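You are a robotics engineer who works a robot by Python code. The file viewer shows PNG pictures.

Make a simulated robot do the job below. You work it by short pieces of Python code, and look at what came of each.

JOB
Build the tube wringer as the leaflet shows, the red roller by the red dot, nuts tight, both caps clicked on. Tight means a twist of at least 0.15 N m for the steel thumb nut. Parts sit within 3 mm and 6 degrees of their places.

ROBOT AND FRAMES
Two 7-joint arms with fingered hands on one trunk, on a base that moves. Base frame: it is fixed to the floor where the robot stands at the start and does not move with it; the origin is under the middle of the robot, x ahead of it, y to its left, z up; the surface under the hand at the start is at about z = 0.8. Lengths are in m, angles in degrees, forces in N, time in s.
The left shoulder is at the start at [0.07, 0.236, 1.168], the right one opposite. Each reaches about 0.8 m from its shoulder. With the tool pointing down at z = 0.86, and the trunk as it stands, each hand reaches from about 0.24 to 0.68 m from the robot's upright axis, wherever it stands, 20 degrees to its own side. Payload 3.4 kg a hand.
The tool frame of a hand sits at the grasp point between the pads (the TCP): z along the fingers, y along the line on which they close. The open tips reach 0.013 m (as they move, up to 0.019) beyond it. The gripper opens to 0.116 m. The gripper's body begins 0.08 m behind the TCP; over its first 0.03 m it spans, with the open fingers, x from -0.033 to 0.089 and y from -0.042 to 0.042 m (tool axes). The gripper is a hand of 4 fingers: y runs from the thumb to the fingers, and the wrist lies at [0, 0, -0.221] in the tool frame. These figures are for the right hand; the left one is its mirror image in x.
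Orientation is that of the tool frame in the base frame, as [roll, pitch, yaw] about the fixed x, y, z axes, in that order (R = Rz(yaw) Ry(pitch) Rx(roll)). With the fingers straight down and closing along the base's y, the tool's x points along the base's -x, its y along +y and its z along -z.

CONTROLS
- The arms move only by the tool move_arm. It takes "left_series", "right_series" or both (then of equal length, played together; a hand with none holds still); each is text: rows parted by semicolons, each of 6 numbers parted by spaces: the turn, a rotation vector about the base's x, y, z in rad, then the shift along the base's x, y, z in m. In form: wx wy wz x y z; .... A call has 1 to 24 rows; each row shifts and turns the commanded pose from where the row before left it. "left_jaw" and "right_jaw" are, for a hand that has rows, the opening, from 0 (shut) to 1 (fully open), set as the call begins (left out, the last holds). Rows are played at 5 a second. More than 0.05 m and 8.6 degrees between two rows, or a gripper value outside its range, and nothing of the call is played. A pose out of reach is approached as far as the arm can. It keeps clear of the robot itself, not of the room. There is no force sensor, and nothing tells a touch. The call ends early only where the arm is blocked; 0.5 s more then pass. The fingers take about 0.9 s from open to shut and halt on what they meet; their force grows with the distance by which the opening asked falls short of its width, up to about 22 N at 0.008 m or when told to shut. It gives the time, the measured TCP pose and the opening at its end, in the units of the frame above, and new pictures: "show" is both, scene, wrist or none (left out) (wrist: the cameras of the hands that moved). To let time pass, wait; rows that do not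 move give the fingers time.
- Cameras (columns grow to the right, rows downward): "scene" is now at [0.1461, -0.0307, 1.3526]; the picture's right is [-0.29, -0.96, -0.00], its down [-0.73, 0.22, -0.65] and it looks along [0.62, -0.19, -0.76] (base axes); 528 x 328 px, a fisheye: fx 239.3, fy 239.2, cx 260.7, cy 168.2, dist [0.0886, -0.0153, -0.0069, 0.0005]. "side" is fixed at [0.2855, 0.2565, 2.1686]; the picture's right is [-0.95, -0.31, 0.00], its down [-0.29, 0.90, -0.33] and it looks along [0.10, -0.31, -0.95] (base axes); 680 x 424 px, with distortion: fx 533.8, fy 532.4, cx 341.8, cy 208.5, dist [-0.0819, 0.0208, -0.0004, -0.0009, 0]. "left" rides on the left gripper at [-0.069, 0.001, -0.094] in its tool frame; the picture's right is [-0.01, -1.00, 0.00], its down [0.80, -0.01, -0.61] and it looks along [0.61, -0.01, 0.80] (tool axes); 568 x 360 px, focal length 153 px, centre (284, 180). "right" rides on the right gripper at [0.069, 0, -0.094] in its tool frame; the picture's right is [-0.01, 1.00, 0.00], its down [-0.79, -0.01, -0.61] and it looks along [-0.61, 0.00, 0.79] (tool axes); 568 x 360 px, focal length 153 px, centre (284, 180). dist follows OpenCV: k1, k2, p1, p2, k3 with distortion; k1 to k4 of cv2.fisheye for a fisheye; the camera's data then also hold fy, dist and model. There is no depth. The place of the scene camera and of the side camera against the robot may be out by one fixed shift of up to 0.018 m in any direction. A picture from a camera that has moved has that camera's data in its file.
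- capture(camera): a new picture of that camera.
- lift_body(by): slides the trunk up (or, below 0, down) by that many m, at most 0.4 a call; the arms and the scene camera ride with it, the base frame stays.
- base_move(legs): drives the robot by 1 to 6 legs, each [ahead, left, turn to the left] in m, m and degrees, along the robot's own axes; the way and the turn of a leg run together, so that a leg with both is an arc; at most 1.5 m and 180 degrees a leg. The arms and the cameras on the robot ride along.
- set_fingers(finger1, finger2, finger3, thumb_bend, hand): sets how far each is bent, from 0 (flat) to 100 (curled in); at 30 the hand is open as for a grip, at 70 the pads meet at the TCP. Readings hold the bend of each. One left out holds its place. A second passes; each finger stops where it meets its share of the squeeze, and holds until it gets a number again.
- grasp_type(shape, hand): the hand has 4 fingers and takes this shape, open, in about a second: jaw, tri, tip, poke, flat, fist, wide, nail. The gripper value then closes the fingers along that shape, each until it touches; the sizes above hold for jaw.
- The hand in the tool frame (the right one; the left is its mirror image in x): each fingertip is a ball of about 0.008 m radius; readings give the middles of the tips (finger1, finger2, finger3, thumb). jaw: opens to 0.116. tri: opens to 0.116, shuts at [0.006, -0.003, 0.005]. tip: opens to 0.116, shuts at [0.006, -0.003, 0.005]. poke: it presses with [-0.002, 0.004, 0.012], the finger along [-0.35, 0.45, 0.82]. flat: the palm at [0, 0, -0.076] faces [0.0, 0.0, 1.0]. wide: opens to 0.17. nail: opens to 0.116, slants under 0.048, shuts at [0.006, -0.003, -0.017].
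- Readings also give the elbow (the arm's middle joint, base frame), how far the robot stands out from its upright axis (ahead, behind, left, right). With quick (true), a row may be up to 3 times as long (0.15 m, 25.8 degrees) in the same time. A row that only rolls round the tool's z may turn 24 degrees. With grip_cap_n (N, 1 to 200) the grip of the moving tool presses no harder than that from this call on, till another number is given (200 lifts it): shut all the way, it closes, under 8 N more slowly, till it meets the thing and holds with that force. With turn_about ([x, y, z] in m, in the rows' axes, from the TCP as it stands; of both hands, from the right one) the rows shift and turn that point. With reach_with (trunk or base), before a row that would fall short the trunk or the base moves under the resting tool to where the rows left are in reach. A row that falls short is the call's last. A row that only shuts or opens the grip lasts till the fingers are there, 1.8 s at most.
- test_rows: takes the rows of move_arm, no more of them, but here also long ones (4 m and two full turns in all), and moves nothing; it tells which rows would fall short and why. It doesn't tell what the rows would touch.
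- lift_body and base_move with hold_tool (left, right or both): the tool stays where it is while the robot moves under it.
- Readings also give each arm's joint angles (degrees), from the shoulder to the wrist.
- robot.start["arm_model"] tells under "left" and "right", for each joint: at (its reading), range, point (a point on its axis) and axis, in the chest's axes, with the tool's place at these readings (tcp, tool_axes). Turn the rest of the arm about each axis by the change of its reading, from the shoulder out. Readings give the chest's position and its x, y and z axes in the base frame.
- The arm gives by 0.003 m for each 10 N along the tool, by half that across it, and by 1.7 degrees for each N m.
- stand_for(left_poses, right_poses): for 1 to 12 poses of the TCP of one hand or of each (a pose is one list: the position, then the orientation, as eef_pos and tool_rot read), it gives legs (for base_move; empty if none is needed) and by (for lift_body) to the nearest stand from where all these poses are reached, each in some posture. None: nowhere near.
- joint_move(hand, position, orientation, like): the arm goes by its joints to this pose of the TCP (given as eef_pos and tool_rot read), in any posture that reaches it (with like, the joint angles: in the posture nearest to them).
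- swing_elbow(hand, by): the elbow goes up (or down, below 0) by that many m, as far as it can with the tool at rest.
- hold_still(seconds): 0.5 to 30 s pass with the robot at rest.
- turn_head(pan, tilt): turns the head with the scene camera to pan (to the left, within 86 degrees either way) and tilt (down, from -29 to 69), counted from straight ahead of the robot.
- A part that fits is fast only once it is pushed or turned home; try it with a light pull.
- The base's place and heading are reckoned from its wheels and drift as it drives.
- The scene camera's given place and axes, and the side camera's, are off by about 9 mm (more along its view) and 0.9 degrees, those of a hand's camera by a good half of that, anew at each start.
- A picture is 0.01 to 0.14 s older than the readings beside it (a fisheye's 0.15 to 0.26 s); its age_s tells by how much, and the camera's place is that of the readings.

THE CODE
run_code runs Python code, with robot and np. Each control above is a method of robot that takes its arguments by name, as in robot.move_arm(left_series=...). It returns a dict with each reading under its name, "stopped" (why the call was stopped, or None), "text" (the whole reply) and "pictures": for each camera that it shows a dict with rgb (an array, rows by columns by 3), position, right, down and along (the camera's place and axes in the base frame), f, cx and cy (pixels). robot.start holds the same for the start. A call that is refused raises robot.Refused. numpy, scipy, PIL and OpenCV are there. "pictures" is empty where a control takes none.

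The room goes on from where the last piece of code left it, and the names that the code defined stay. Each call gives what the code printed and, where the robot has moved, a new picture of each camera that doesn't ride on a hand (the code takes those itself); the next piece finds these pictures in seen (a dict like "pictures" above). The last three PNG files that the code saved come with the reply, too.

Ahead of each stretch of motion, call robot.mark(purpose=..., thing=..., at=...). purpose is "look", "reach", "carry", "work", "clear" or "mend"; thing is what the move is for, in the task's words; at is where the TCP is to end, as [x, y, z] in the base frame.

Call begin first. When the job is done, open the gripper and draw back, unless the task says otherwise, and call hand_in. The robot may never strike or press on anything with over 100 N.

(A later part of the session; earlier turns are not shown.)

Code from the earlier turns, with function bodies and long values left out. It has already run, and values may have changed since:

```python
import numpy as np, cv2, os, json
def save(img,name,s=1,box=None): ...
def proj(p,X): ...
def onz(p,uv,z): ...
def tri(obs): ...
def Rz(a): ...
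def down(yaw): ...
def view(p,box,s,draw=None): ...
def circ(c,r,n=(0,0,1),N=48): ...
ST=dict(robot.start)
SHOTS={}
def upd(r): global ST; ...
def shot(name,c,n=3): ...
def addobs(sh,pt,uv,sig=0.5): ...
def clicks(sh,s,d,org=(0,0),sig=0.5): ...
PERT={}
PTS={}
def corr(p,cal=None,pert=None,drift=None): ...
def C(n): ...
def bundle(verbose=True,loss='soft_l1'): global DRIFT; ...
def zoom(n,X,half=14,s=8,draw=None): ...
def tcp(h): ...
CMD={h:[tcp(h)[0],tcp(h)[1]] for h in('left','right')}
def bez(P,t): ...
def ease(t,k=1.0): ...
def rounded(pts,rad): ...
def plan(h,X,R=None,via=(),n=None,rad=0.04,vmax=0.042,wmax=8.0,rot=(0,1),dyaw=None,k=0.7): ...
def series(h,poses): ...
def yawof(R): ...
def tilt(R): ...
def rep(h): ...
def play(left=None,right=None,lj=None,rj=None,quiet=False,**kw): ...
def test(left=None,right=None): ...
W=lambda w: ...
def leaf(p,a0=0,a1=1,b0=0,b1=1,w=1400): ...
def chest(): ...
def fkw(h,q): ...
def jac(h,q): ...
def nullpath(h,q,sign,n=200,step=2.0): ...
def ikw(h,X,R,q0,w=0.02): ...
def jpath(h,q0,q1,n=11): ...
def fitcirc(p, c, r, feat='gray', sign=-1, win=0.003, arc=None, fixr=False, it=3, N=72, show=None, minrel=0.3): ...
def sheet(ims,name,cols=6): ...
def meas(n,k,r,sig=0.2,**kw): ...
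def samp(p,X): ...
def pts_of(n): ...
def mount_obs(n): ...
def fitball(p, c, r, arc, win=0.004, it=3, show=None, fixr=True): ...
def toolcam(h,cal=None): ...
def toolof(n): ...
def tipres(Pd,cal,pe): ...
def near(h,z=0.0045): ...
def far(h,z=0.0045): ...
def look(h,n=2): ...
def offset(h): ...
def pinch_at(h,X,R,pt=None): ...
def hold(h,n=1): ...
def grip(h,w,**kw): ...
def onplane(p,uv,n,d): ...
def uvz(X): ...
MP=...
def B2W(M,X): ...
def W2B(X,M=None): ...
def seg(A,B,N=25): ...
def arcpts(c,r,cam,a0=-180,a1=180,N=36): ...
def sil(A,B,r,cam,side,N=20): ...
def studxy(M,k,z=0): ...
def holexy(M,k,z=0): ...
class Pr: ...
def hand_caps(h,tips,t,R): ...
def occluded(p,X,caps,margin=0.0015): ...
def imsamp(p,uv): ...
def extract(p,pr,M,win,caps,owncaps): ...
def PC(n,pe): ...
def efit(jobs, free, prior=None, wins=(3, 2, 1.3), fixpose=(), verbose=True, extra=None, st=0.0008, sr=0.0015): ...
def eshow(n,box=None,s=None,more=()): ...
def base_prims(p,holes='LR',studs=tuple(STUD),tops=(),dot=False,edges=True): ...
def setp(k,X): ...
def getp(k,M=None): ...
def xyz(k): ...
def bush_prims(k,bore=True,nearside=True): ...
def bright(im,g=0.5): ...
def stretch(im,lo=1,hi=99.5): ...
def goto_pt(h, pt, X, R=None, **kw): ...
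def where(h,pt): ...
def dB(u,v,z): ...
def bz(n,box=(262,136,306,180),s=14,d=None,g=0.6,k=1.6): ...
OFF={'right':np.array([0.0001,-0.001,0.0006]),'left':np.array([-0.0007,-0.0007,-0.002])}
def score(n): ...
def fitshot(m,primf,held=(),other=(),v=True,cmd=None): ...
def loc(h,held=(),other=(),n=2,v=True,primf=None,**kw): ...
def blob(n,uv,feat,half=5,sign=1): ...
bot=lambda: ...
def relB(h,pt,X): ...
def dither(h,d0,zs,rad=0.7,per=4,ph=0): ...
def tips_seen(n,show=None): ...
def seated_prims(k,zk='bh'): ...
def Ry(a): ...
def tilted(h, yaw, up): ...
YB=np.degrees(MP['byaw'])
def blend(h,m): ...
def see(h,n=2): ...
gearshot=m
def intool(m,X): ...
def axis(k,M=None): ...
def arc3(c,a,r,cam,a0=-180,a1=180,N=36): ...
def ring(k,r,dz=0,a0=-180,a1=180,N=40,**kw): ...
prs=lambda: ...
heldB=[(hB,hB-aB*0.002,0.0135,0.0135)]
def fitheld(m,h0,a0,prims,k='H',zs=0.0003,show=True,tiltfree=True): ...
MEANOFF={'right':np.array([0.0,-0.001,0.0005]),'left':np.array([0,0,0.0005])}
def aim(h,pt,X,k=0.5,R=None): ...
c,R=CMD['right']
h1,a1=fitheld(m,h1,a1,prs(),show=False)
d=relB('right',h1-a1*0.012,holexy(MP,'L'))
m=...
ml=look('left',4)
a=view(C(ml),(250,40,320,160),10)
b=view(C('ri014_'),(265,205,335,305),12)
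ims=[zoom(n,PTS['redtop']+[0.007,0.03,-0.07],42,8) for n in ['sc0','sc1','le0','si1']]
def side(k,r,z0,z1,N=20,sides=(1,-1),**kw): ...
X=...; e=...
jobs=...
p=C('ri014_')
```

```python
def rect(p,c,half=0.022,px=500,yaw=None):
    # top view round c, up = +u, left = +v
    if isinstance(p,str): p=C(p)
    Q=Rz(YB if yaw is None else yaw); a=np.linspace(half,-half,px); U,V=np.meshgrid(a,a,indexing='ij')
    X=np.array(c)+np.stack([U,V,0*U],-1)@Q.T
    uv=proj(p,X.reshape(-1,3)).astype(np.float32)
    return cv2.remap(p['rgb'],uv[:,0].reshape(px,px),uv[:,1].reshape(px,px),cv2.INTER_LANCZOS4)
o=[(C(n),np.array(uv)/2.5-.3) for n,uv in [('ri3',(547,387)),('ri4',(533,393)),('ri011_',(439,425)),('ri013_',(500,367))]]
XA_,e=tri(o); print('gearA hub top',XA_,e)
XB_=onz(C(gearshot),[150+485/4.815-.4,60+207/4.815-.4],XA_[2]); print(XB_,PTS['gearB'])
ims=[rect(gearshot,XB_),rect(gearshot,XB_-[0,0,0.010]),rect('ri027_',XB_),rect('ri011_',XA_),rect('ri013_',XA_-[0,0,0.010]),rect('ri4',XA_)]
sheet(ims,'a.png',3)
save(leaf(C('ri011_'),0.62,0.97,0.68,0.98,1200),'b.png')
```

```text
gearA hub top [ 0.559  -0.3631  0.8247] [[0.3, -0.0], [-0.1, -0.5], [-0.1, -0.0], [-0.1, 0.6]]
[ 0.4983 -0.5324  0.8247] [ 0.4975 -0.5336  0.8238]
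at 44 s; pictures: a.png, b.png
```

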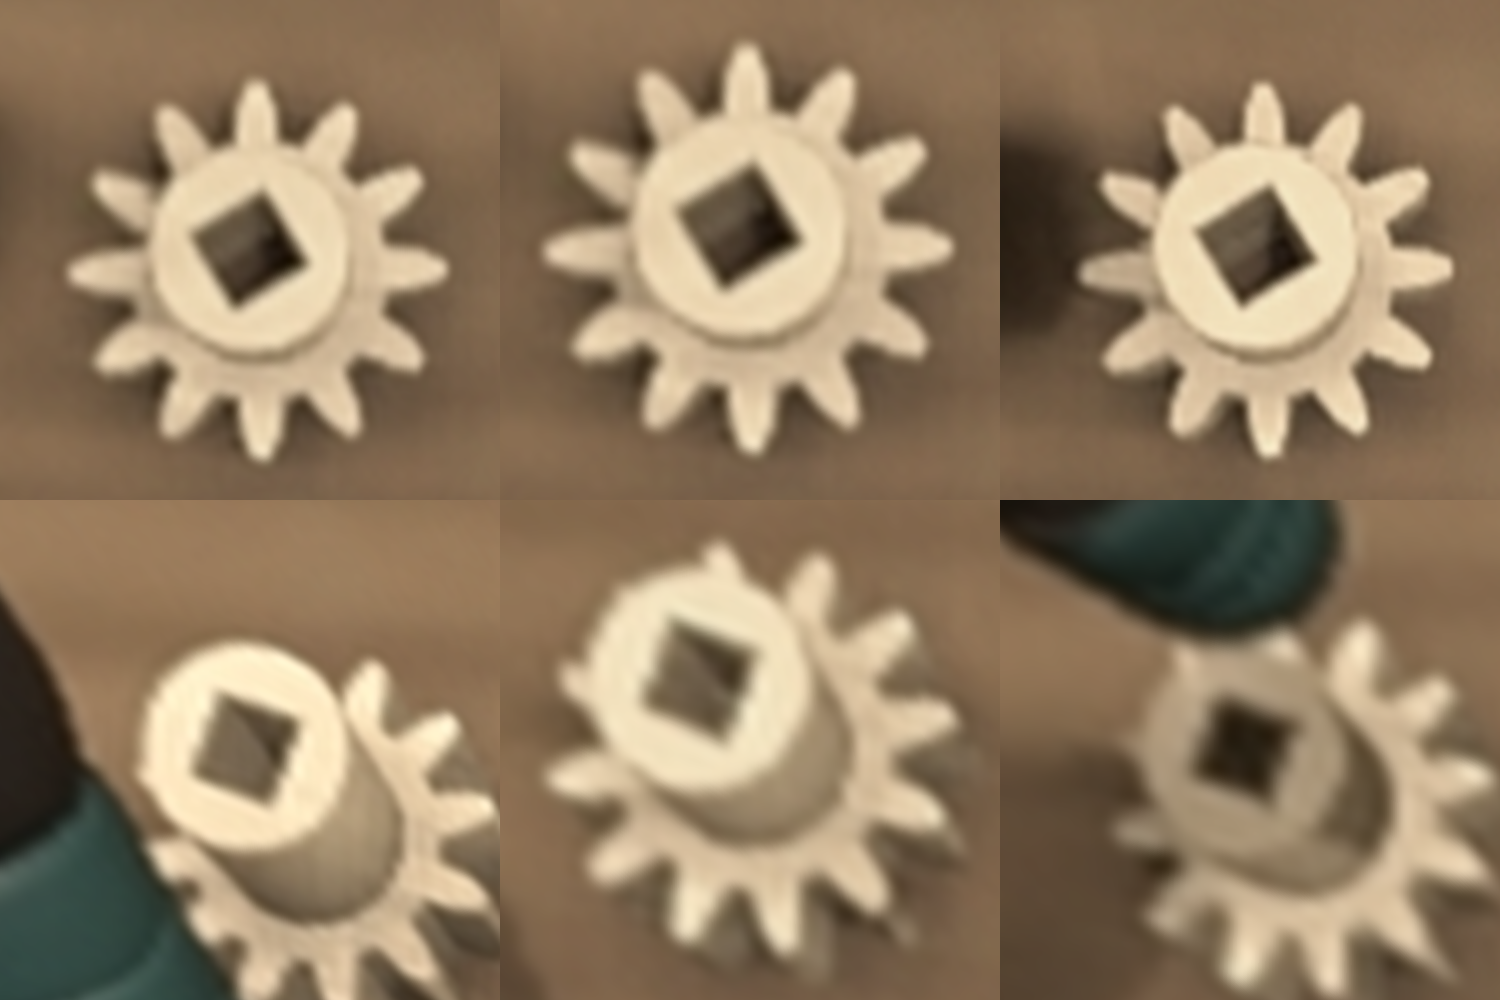

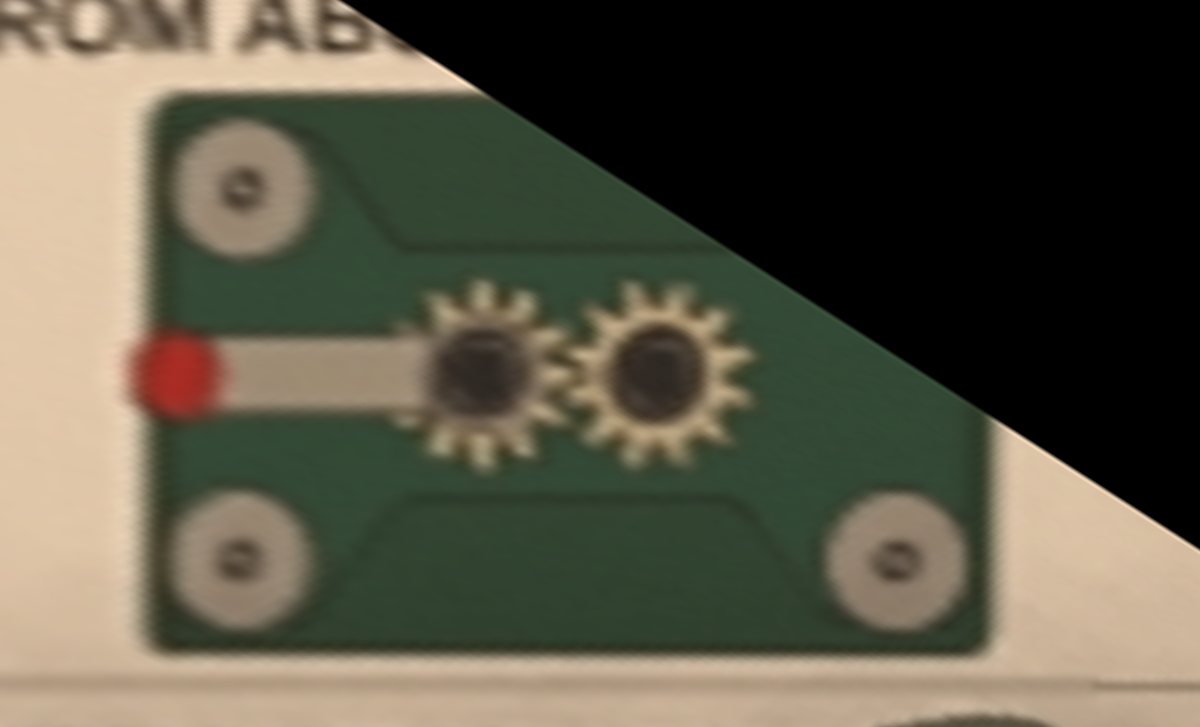

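```python
PLATE=np.array([(PTS['plate_h1'][0]+PTS['plate_h2'][0])/2-0.021,(PTS['plate_h1'][1]+PTS['plate_h2'][1])/2-0.023,0.8166])
Rp=down(YB+180); tr=PLATE+[0,0,0.085]; p0=CMD['right'][0]
pr=plan('right',tr,Rp,via=[np.r_[p0[:2],0.955],np.r_[tr[:2]+[0.02,0.05],0.955]],rad=0.04,rot=(0.3,1),n=22)
Rl=down(YB+90); tl=getp('RR')+[0,0,0.0]-np.array([-0.0005,-0.0005,0])
pl=hold('left',8)+plan('left',tl,Rl,n=14)
test(pl,pr)
robot.mark(purpose='reach',thing='red roller (left hand); top plate (right hand)',at=tl.tolist())
play(pl,pr,lj=W(0.026))
m=see('left',3); mr=see('right',3)
save(SHOTS[m]['rgb'],'l.png',2.5); save(SHOTS[mr]['rgb'],'r.png',2.5)
print(ST['left_fingertips'])
```

```text
every row is in reach
left fingertips at the last pose, as now bent (base frame): [[0.471, -0.004, 0.876], [0.461, -0.041, 0.876], [0.524, -0.057, 0.876], [0.533, -0.02, 0.876]]
right fingertips at the last pose, as now bent (base frame): [[0.39, -0.467, 0.896], [0.353, -0.458, 0.897], [0.366, -0.408, 0.897], [0.403, -0.417, 0.896]]
["left joints allow a turn about the tool's z of: [260.0, -80.0]", "right joints allow a turn about the tool's z of: [210.0, -120.0]"]
left t=49.7 [ 0.4952 -0.0308  0.8808] yaw 75.9 err mm [-2.2  0.4 -1.6] deg [0.  0.1 0.3] w 0.027 q [97, 42, -110, 131, -96, 75, 88] chest z 1.1673
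right t=49.7 [ 0.3778 -0.4367  0.9006] yaw 165.6 err mm [ 0.4  0.8 -1. ] deg [-0.2  0.1  0. ] w 0.0361 q [75, 94, -86, 140, -98, 82, -43] chest z 1.1673
[[-0.0186, 0.0214, 0.0056], [0.0183, 0.0218, 0.0048], [0.0185, -0.0206, 0.004], [-0.0191, -0.0204, 0.0037]]
at 50 s; pictures: scene, side, l.png, r.png
```

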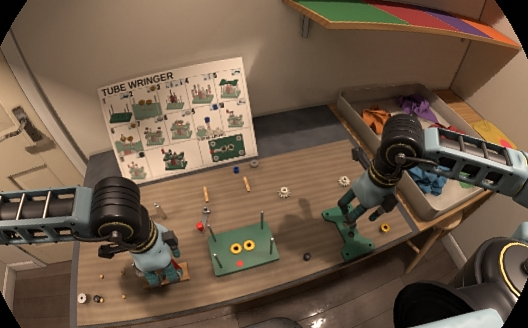

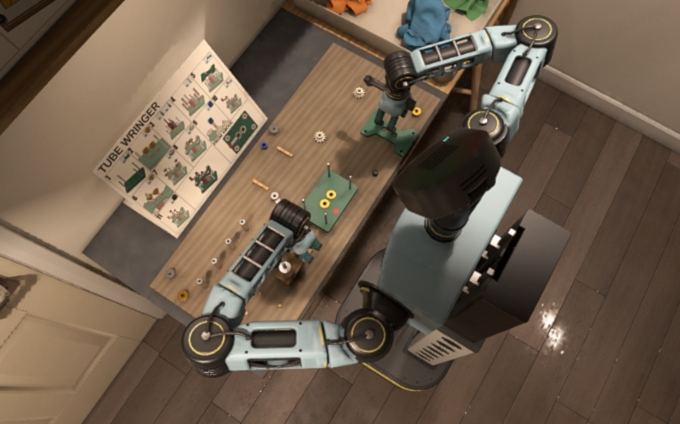

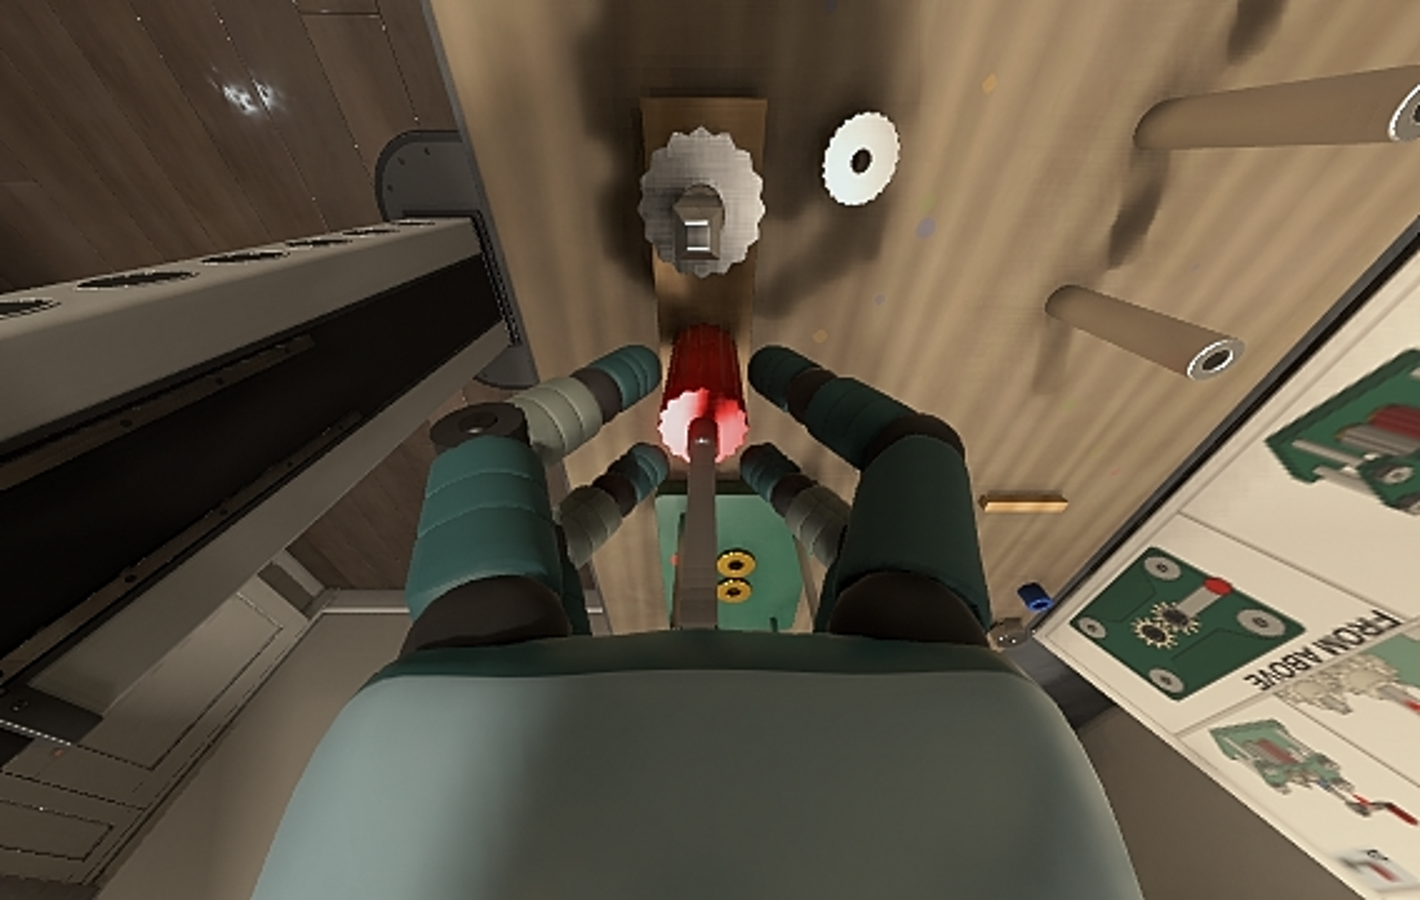

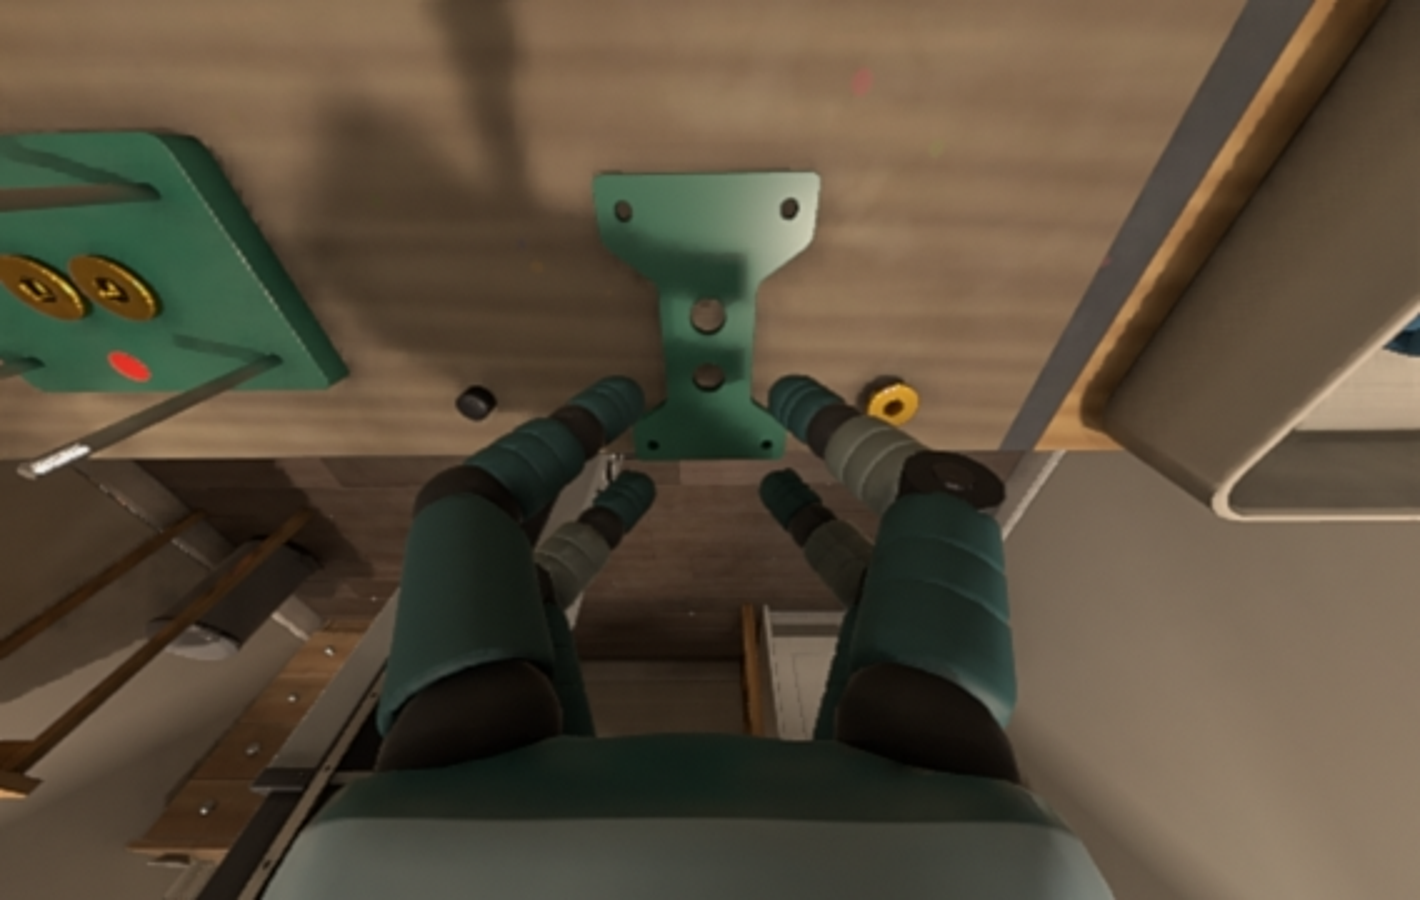

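```python
mL0=m; mPl=mr
def bush_seated(p=None,ks='LR'): 
    return [Pr('sb'+k,lambda M,c,k=k:arcpts(holexy(M,k,0.0036),0.0127,c,-100,100,24)) for k in ks]
MP['rr']=0.0141
heldR=[((0,0,-0.07),(0,0,0.0),0.005,0.005),((0,0,0.005),(0,0,0.055),0.0145,0.0145)]
pf=lambda p:[ring('RR','rr',0,30,330),ring('RR','rr','rl',130,230,16),ring('RG','rr')]+base_prims(p,holes='',studs=())+bush_seated()
print(fitshot(m,pf,heldR),OFF['left'])
print('roller top in tool',intool(m,getp('RR'))*1000)
print(tips_seen(m).round(1))
save(eshow(m,(224,40,344,260),5.5),'a.png')
efit({mr:(base_prims(C(mr),holes='',dot=True)+bush_seated(),)},[],st=0.002)
save(eshow(mr,(0,40,160,200),7),'b.png')
```

```text
le035_ pert [-0.18 -0.81  1.02] [ 0.13 -0.01 -0.04] sd [0.16 0.14 0.22] RR_orr:55/0.36 RG_orr:33/0.53 ev1:6/0.04 eu-1:32/0.18 sbL:14/0.62 sbR:11/0.62
164.93565602127754 [-0.001  -0.0021 -0.0005]
roller top in tool [-1.6475 -0.0921 -0.5066]
[[-19.3  19.6   5.3]
 [ 18.3  19.9   5.8]
 [ 18.2 -20.7   5.4]
 [-19.3 -21.4   4.8]]

ri036_ pert [0.55 0.49 1.  ] [-0.07 -0.01  0.04] sd [0.32 0.33 0.44] eu1:13/0.05 ev1:2/0.49 eu-1:35/0.09 ev-1:30/0.25 studFR:22/0.23 studNL:3/0.03 studNR:39/0.13 dot:24/0.19 sbL:13/0.09 sbR:22/0.32
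at 50 s; pictures: a.png, b.png
```

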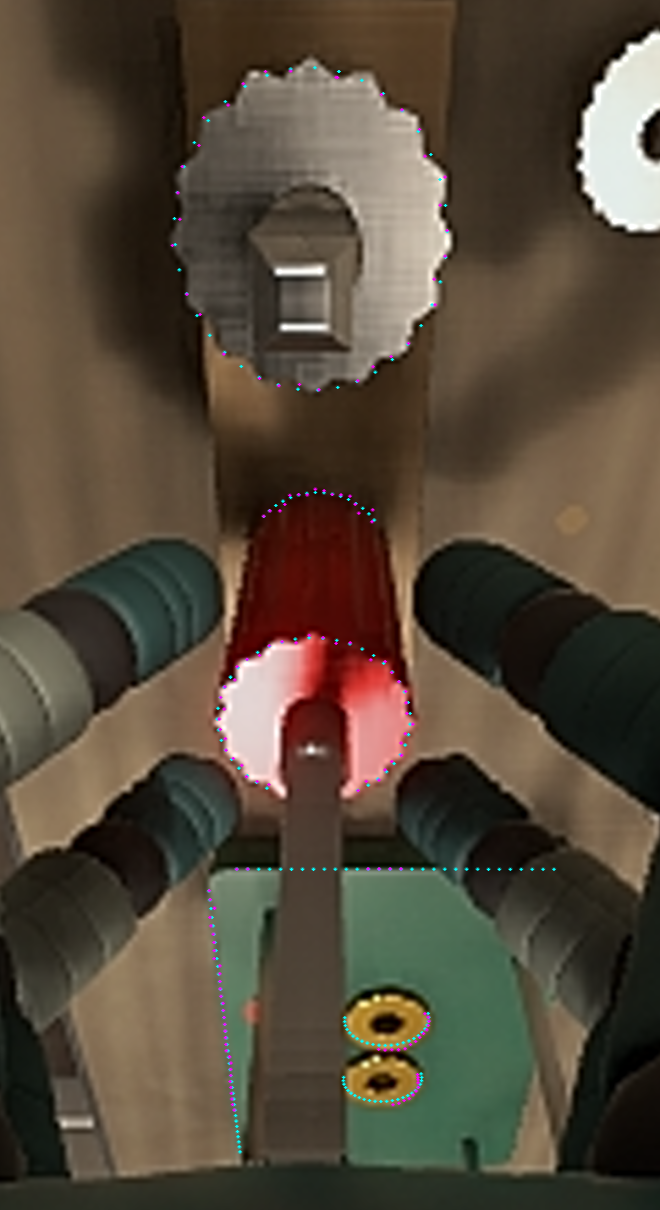

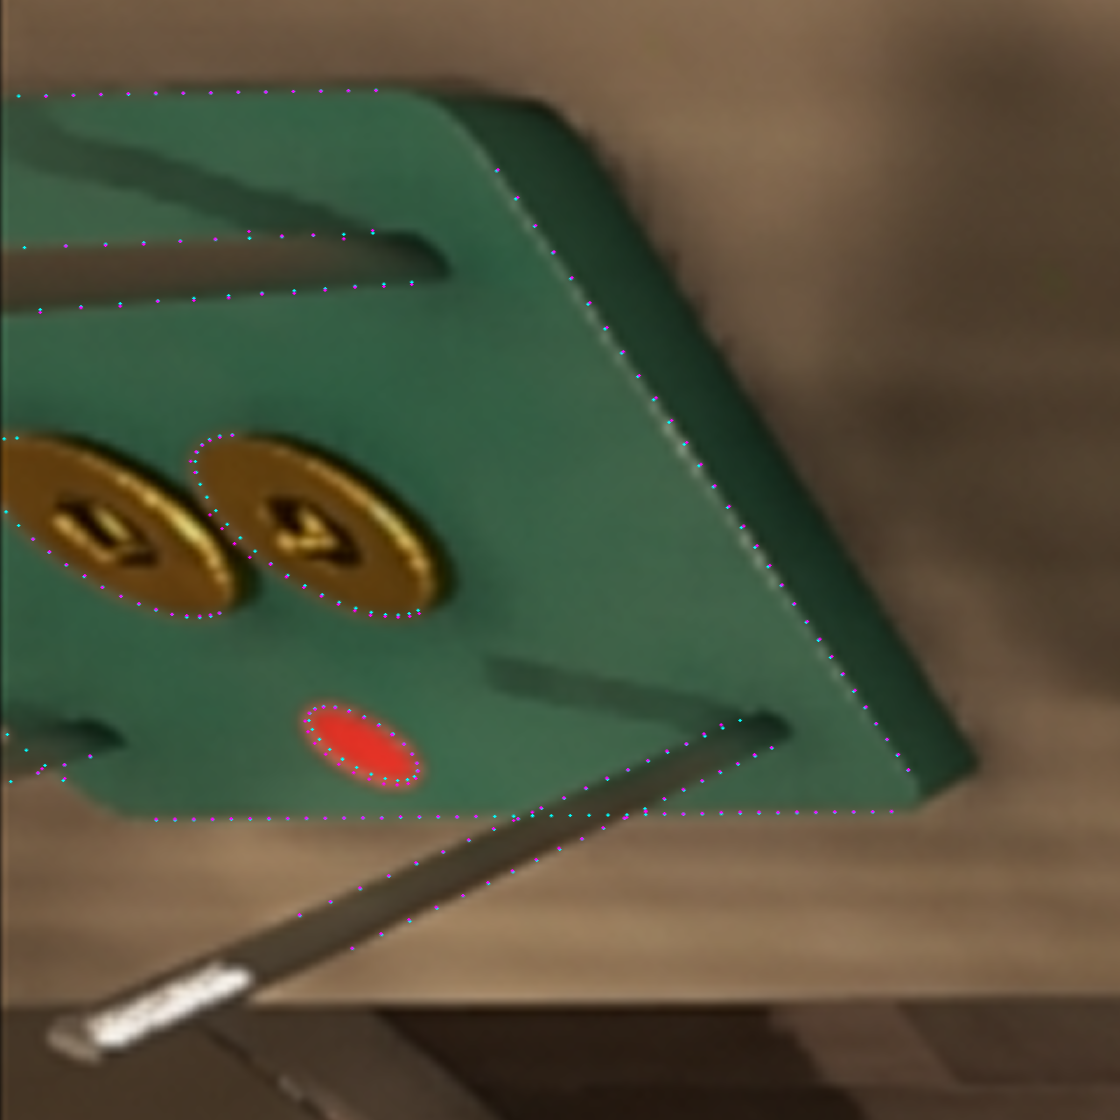

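```python
c,R=CMD['left']
play(left=[(c+dB(-0.3,0.7,0),R)]*5,lj=0.0)
m1=look('left',3); print(fitshot(m1,lambda p:[ring('RG','rr')]+base_prims(p,holes='',studs=())+bush_seated(),heldR),OFF['left'],ST['left_fingertips'])
robot.mark(purpose='carry',thing='red roller',at=holexy(MP,'L',0.063).tolist())
play(left=plan('left',CMD['left'][0]+[0,0,0.03],n=5))
m2=look('left',3); print(fitshot(m2,lambda p:[ring('RG','rr')]+base_prims(p,holes='',studs=())+bush_seated(),heldR),OFF['left'],ST['left_fingertips'])
sheet([view(SHOTS[n],(244,110,324,255),6) for n in (mL0,m1,m2)],'a.png',3)
```

```text
["left joints allow a turn about the tool's z of: [260.0, -80.0]"]
left t=51.7 [ 0.4964 -0.0302  0.8814] yaw 75.9 err mm [-0.9  0.3 -1. ] deg [-0.1  0.1  0.3] w 0.0002 q [97, 42, -110, 131, -96, 75, 88] chest z 1.1672

le037_ pert [ 0.98 -1.16  2.33] [-0.08 -0.01  0.05] sd [0.17 0.14 0.33] RG_orr:36/0.65 eu-1:18/0.18 sbL:10/0.50 sbR:6/0.12
76.13756589775085 [-0.0006 -0.0015  0.0021] [[-0.019, 0.0062, 0.0049], [0.0187, 0.0037, 0.0037], [0.0185, -0.0066, 0.0055], [-0.0199, -0.004, 0.0029]]
["left joints allow a turn about the tool's z of: [250.0, -80.0]"]
left t=53.1 [ 0.4974 -0.0291  0.9118] yaw 75.9 err mm [ 0.1  1.4 -0.6] deg [-0.   0.2  0.3] w 0.0002 q [100, 44, -106, 132, -91, 78, 87] chest z 1.1673

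le038_ pert [ 0.4  -0.76  4.36] [-0.1   0.    0.04] sd [0.22 0.2  0.46] RG_orr:36/0.38 eu-1:10/0.13 ev-1:2/0.80 sbL:5/0.36 sbR:7/0.34
70.20761715046022 [ 0.0008 -0.0002  0.0031] [[-0.019, 0.0062, 0.0049], [0.0187, 0.0037, 0.0037], [0.0185, -0.0066, 0.0055], [-0.0199, -0.004, 0.0029]]
at 53 s; pictures: scene, side, a.png
```

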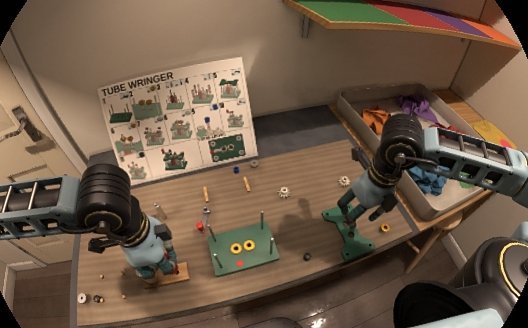

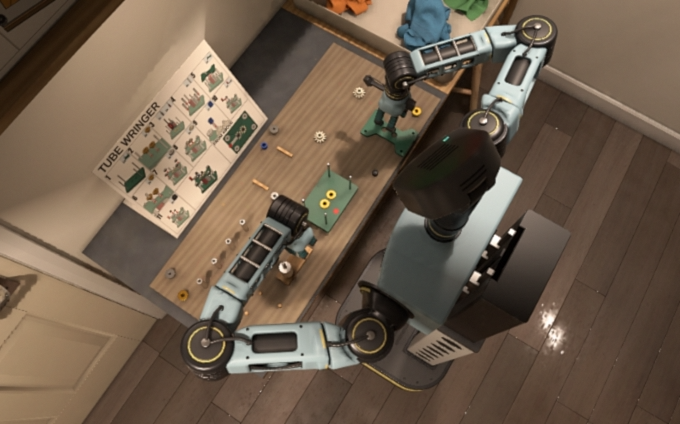

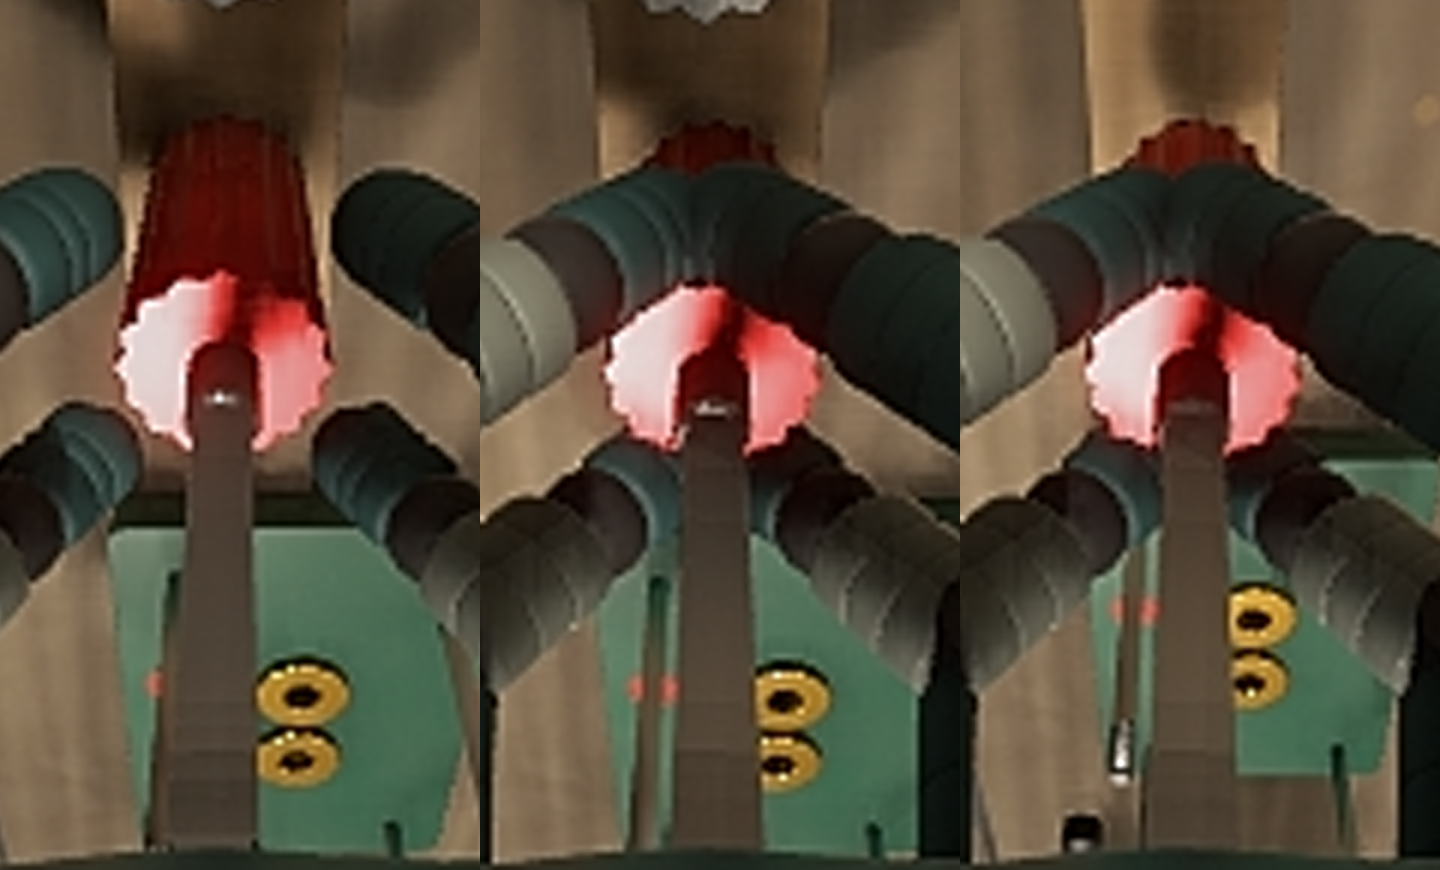

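```python
def sqedge(k,hw,z0,z1,yawk,N=20):
    # the two outer edges of a square shaft whose near face looks at the camera
    def f(M,c,s):
        a=axis(k,M); P=getp(k,M); th=M[yawk]; best=None
        for i in range(4):
            d=np.array([np.cos(th+np.pi/4+i*np.pi/2),np.sin(th+np.pi/4+i*np.pi/2),0]); d=(d-a*(d@a))*M[hw]*np.sqrt(2)
            w=P+d-c; w0=P-c; ang=s*np.arctan2(np.cross(w0,w)@a,w0[:2]@w[:2])
            if best is None or ang>best[0]: best=(ang,d)
        return seg(P+best[1]+a*z0,P+best[1]+a*z1,N)
    return [Pr(k+'sq',lambda M,c,s=s:f(M,c,s),own=True) for s in(1,-1)]
MP.update(sq=0.0035,Hyaw=np.radians(YB),Htx=0,Hty=0)
rollp=lambda top=0.055:[ring('H','rr',0,25,110),ring('H','rr',0,250,335),ring('H','rr','rl',140,220,16)]+sqedge('H','sq',0.022,top,'Hyaw')
setp('H',getp('RR'))
efit({mL0:(rollp()+[ring('H','rr',0,110,250)],)},['Hx','Hy','Htx','Hty','sq','rl'],prior=dict(Htx=0.05,Hty=0.05),fixpose=[mL0],wins=(2,1.3))
h0=intool(mL0,getp('H')); a0=toolof(mL0)[1].T@axis('H')
hR,aR=fitheld(m2,h0+[0.0012,-0.001,0.0],a0,rollp(),zs=0.0007)
sheet([eshow(m2,(244,110,324,255),6)],'a.png',1)
tipR=hR-aR*(MP['rl']+0.012); print(tipR,aR)
R=down(YB+90)
tgt=holexy(MP,'L',0.0036+0.010)-R@tipR; p0=CMD['left'][0]
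pl=plan('left',tgt,R,via=[np.r_[p0[:2],0.945],np.r_[tgt[:2],0.945]],rad=0.03,n=11); print(np.array([p for p,_ in pl]))
```

```text
Hx=496.98(0.07) Hy=-31.70(0.09) Htx=0.01(0.21) Hty=-0.75(0.68) sq=3.53(0.05) rl=57.38(2.03)
le035_  H_orr:130/0.37 Hsq:38/0.19
Hx=499.93(0.13) Hy=-30.04(0.39) Hz=916.91(0.43) Htx=-0.08(0.14) Hty=-0.55(0.34)
le038_  H_orr:61/0.29 Hsq:37/0.12
in tool [-1.04 -1.62 -1.41] tilt uv [ 0.1 -0.6]
[-0.0019 -0.0017  0.068 ] [ 0.0118  0.0018 -0.9999]
[[ 0.4973 -0.0305  0.9212]
 [ 0.4971 -0.0322  0.9355]
 [ 0.495  -0.0484  0.9441]
 [ 0.4921 -0.0704  0.945 ]
 [ 0.489  -0.0944  0.945 ]
 [ 0.4858 -0.119   0.945 ]
 [ 0.4827 -0.143   0.945 ]
 [ 0.4798 -0.1649  0.9426]
 [ 0.4782 -0.1771  0.9293]
 [ 0.4782 -0.1774  0.9148]
 [ 0.4782 -0.1774  0.9059]]
at 53 s; pictures: a.png
```

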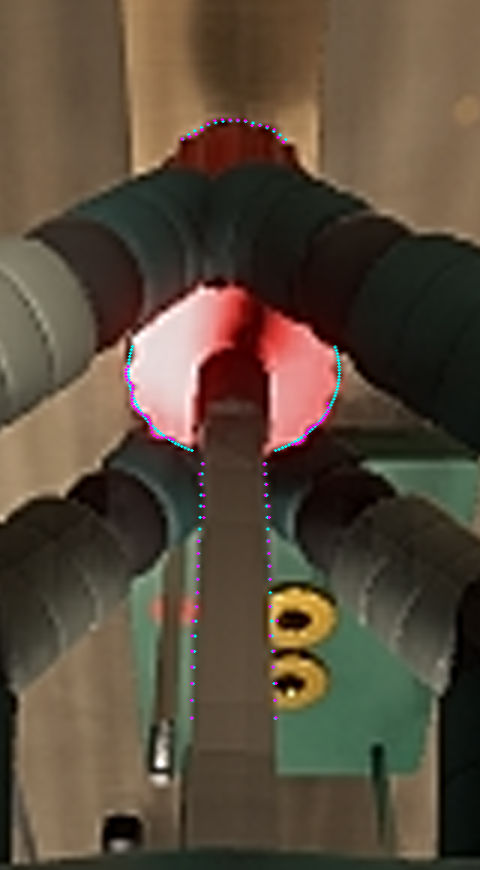

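```python
MP['rl']=0.0586
play(left=pl)
OFF['left']=np.array([0,-0.001,0.])
m=loc('left',heldR,tops=('FL','NL'),holes='')
hR,aR=fitheld(m,hR,aR,rollp(),zs=0.0005)
print('tip rel. bushing',relB('left',hR-aR*(MP['rl']+0.012),holexy(MP,'L',0.0036)))
save(eshow(m,(100,10,470,260)),'a.png')
mr=look('right',3); PERT[mr]=PERT[mPl].copy()
efit({mr:(base_prims(C(mr),holes='',dot=True,studs=('FR','NR'))+bush_seated(ks='R'),)},[],st=0.002)
cam=C(mr)['position']; P_=getp('H'); a=axis('H')
save(view(C(mr),(0,60,110,170),10,[(arc3(P_-a*MP['rl'],a,0.0141,cam),(0,255,255)),(arc3(P_-a*(MP['rl']+0.012),a,0.0047,cam,N=20),(0,255,255))]),'b.png')
```

```text
["left joints allow a turn about the tool's z of: [260.0, -80.0]"]
left t=56.1 [ 0.4784 -0.176   0.9053] yaw 75.8 err mm [ 0.2  1.4 -0.6] deg [0.1 0.2 0.2] w 0.0002 q [97, 11, -102, 108, -87, 77, 95] chest z 1.1668

le039_ pert [-1.39 -1.35  0.6 ] [ 0.07  0.03 -0.1 ] sd [0.16 0.17 0.18] eu1:20/0.09 eu-1:20/0.28 studFL:40/0.12 studNL:40/0.32 studNR:5/0.08 topFL:20/0.15 topNL:20/0.13
le039_ score 194 true-cmd [-1.37 -0.06  0.34]
Hx=478.74(0.14) Hy=-176.92(0.36) Hz=907.85(0.38) Htx=0.23(0.14) Hty=-0.42(0.35)
le039_  H_orr:62/0.37 Hsq:40/0.22
in tool [-1.03 -1.71 -1.6 ] tilt uv [ 0.3 -0.3]
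tip rel. bushing [-1.7479 -0.8001  9.3009]

ri040_ pert [0.68 0.5  1.07] [-0.07  0.    0.02] sd [0.34 0.37 0.45] eu1:13/0.06 ev1:2/0.59 eu-1:36/0.23 ev-1:30/0.40 studFR:22/0.16 studNR:38/0.14 dot:24/0.22 sbR:22/0.61
at 56 s; pictures: scene, side, a.png, b.png
```

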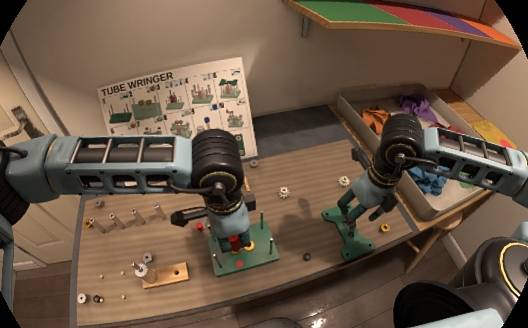

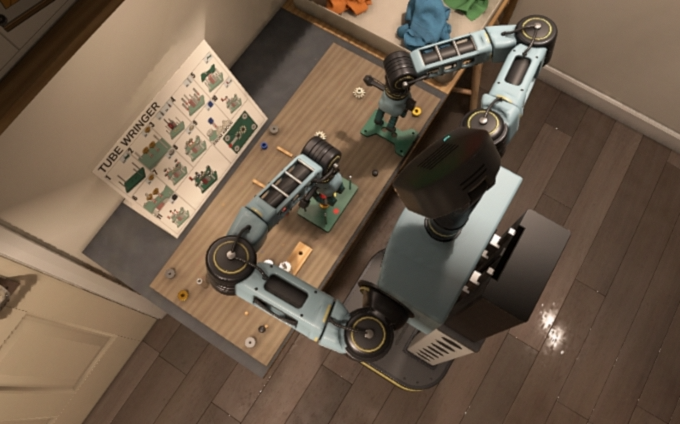

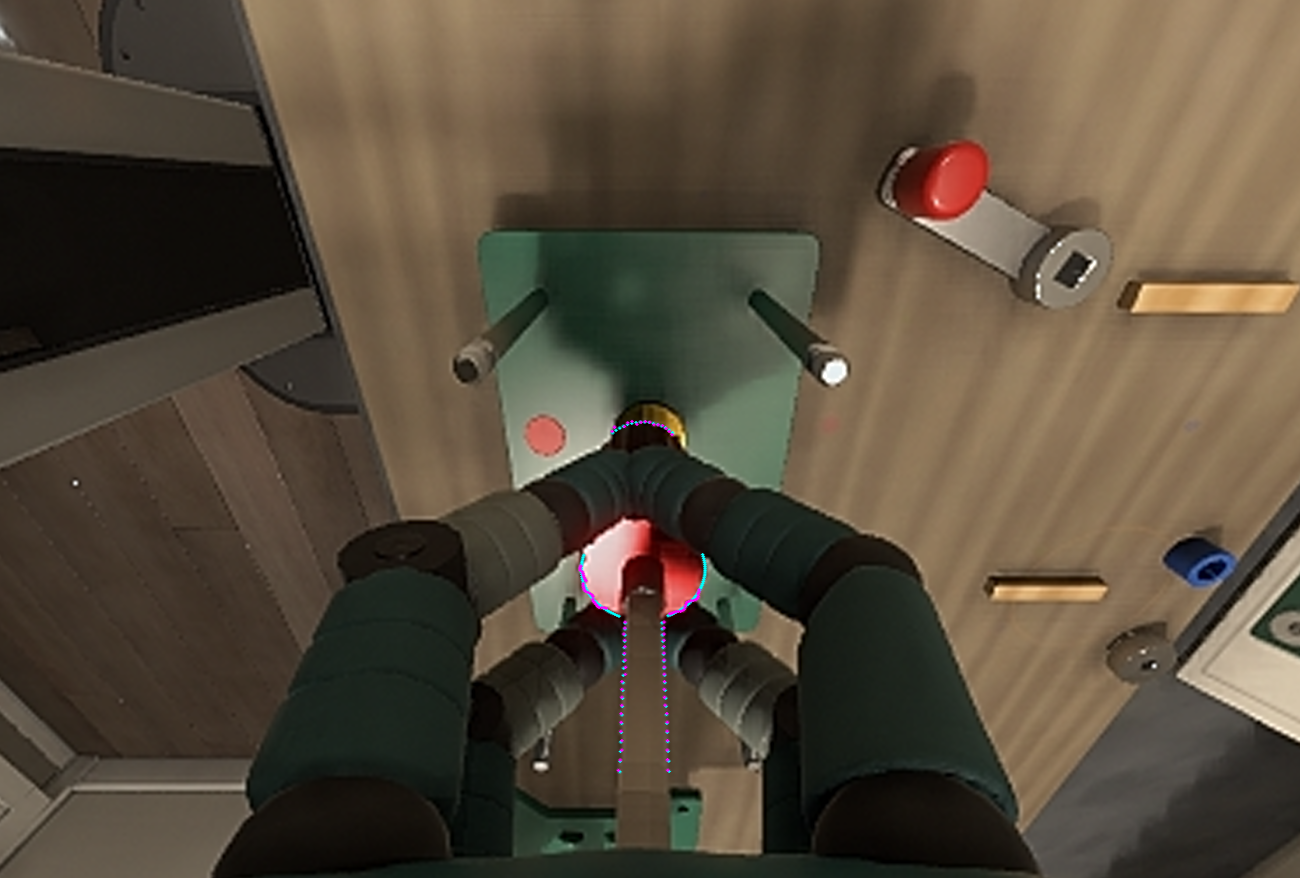

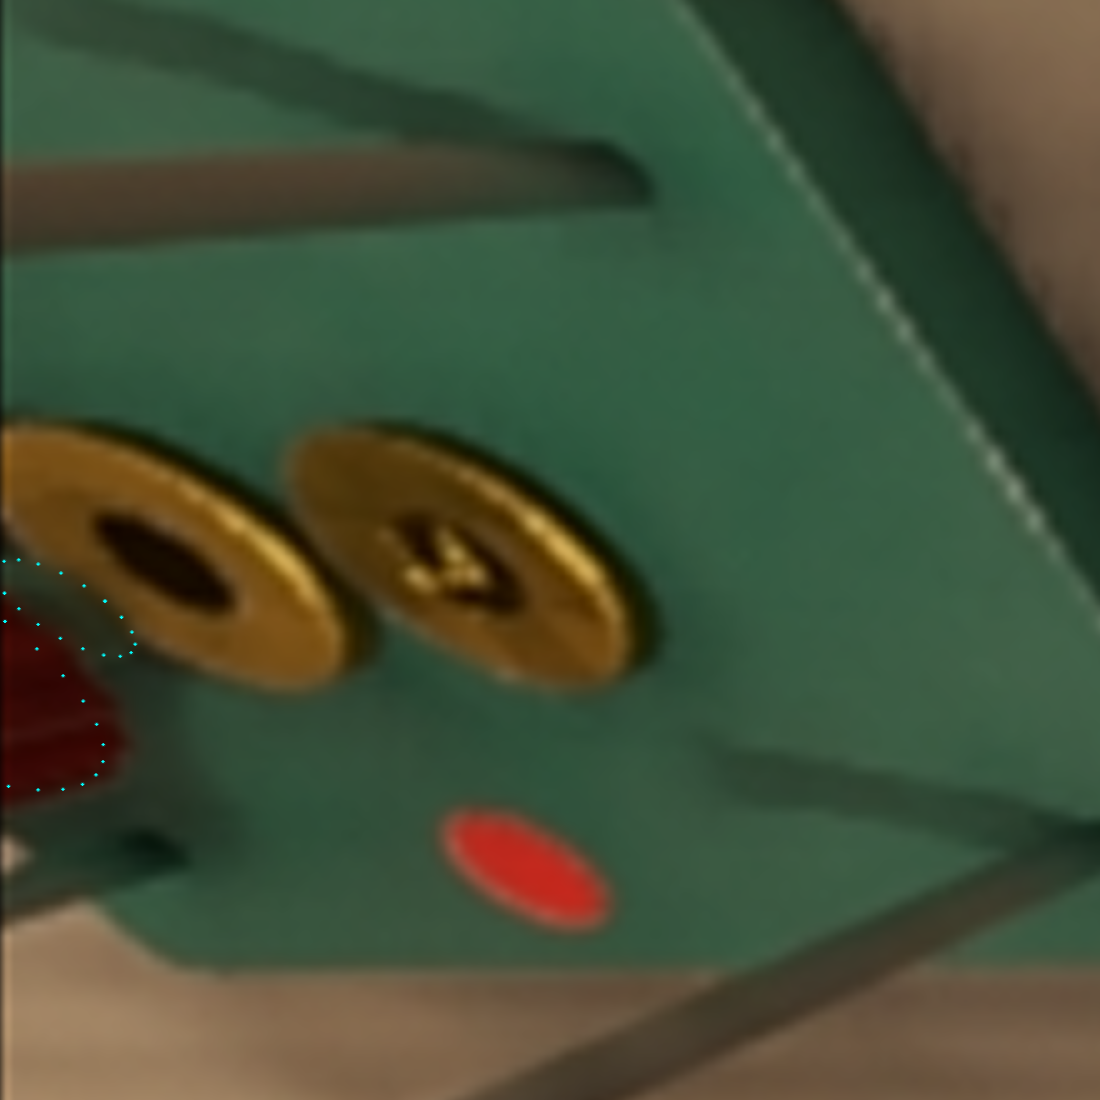

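```python
MEANOFF['left']=np.array([-0.0006,-0.0007,0.0005])
tipR=hR-aR*(0.060+0.011)
tgt=aim('left',tipR,holexy(MP,'L',0.0036+0.0015)); print((tgt-CMD['left'][0])*1000)
play(left=plan('left',tgt,n=3))
m=loc('left',heldR,tops=('FL','NL'),holes='')
hR,aR=fitheld(m,hR,aR,rollp(),zs=0.0005)
print('tip rel. bushing',relB('left',hR-aR*0.071,holexy(MP,'L',0.0036)))
def watch(prev,**kw):
    mr=look('right',3); PERT[mr]=PERT[prev].copy()
    efit({mr:(base_prims(C(mr),holes='',dot=True,studs=('FR','NR')),)},[],st=0.002,verbose=2); return mr
mr=watch(mr)
cam=C(mr)['position']; P_=getp('H'); a=axis('H')
save(bz(mr,(0,85,60,150),18,[(arc3(P_-a*0.06,a,0.0143,cam),(0,255,255)),(arc3(P_-a*0.071,a,0.0047,cam,N=20),(0,255,255)),(circ(holexy(MP,'L',0.0036),0.005,N=20),(255,255,0))]),'b.png')
```

```text
[ 1.5073  0.6568 -7.5488]
["left joints allow a turn about the tool's z of: [260.0, -80.0]"]
left t=57.1 [ 0.4799 -0.1753  0.8977] yaw 75.8 err mm [ 0.2  1.5 -0.7] deg [0.1 0.2 0.2] w 0.0002 q [96, 11, -103, 108, -88, 76, 95] chest z 1.1668

le041_ pert [-0.73 -0.14 -0.05] [ 0.05  0.   -0.06] sd [0.15 0.16 0.15] eu1:18/0.20 eu-1:18/0.15 studFL:40/0.10 studNL:40/0.17 studNR:1/0.06 topFL:20/0.07 topNL:19/0.08
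le041_ score 202 true-cmd [-0.72  0.43  0.1 ]
Hx=480.93(0.14) Hy=-175.80(0.37) Hz=900.31(0.38) Htx=0.26(0.15) Hty=-0.03(0.38)
le041_  H_orr:53/0.32 Hsq:40/0.19
in tool [-1.01 -1.75 -1.84] tilt uv [0.3 0. ]
tip rel. bushing [0.1807 0.3635 1.3544]

ri042_ pert [0.59 0.25 1.31] [-0.02 -0.02  0.04] sd [0.34 0.33 0.44]
at 57 s; pictures: scene, side, b.png
```

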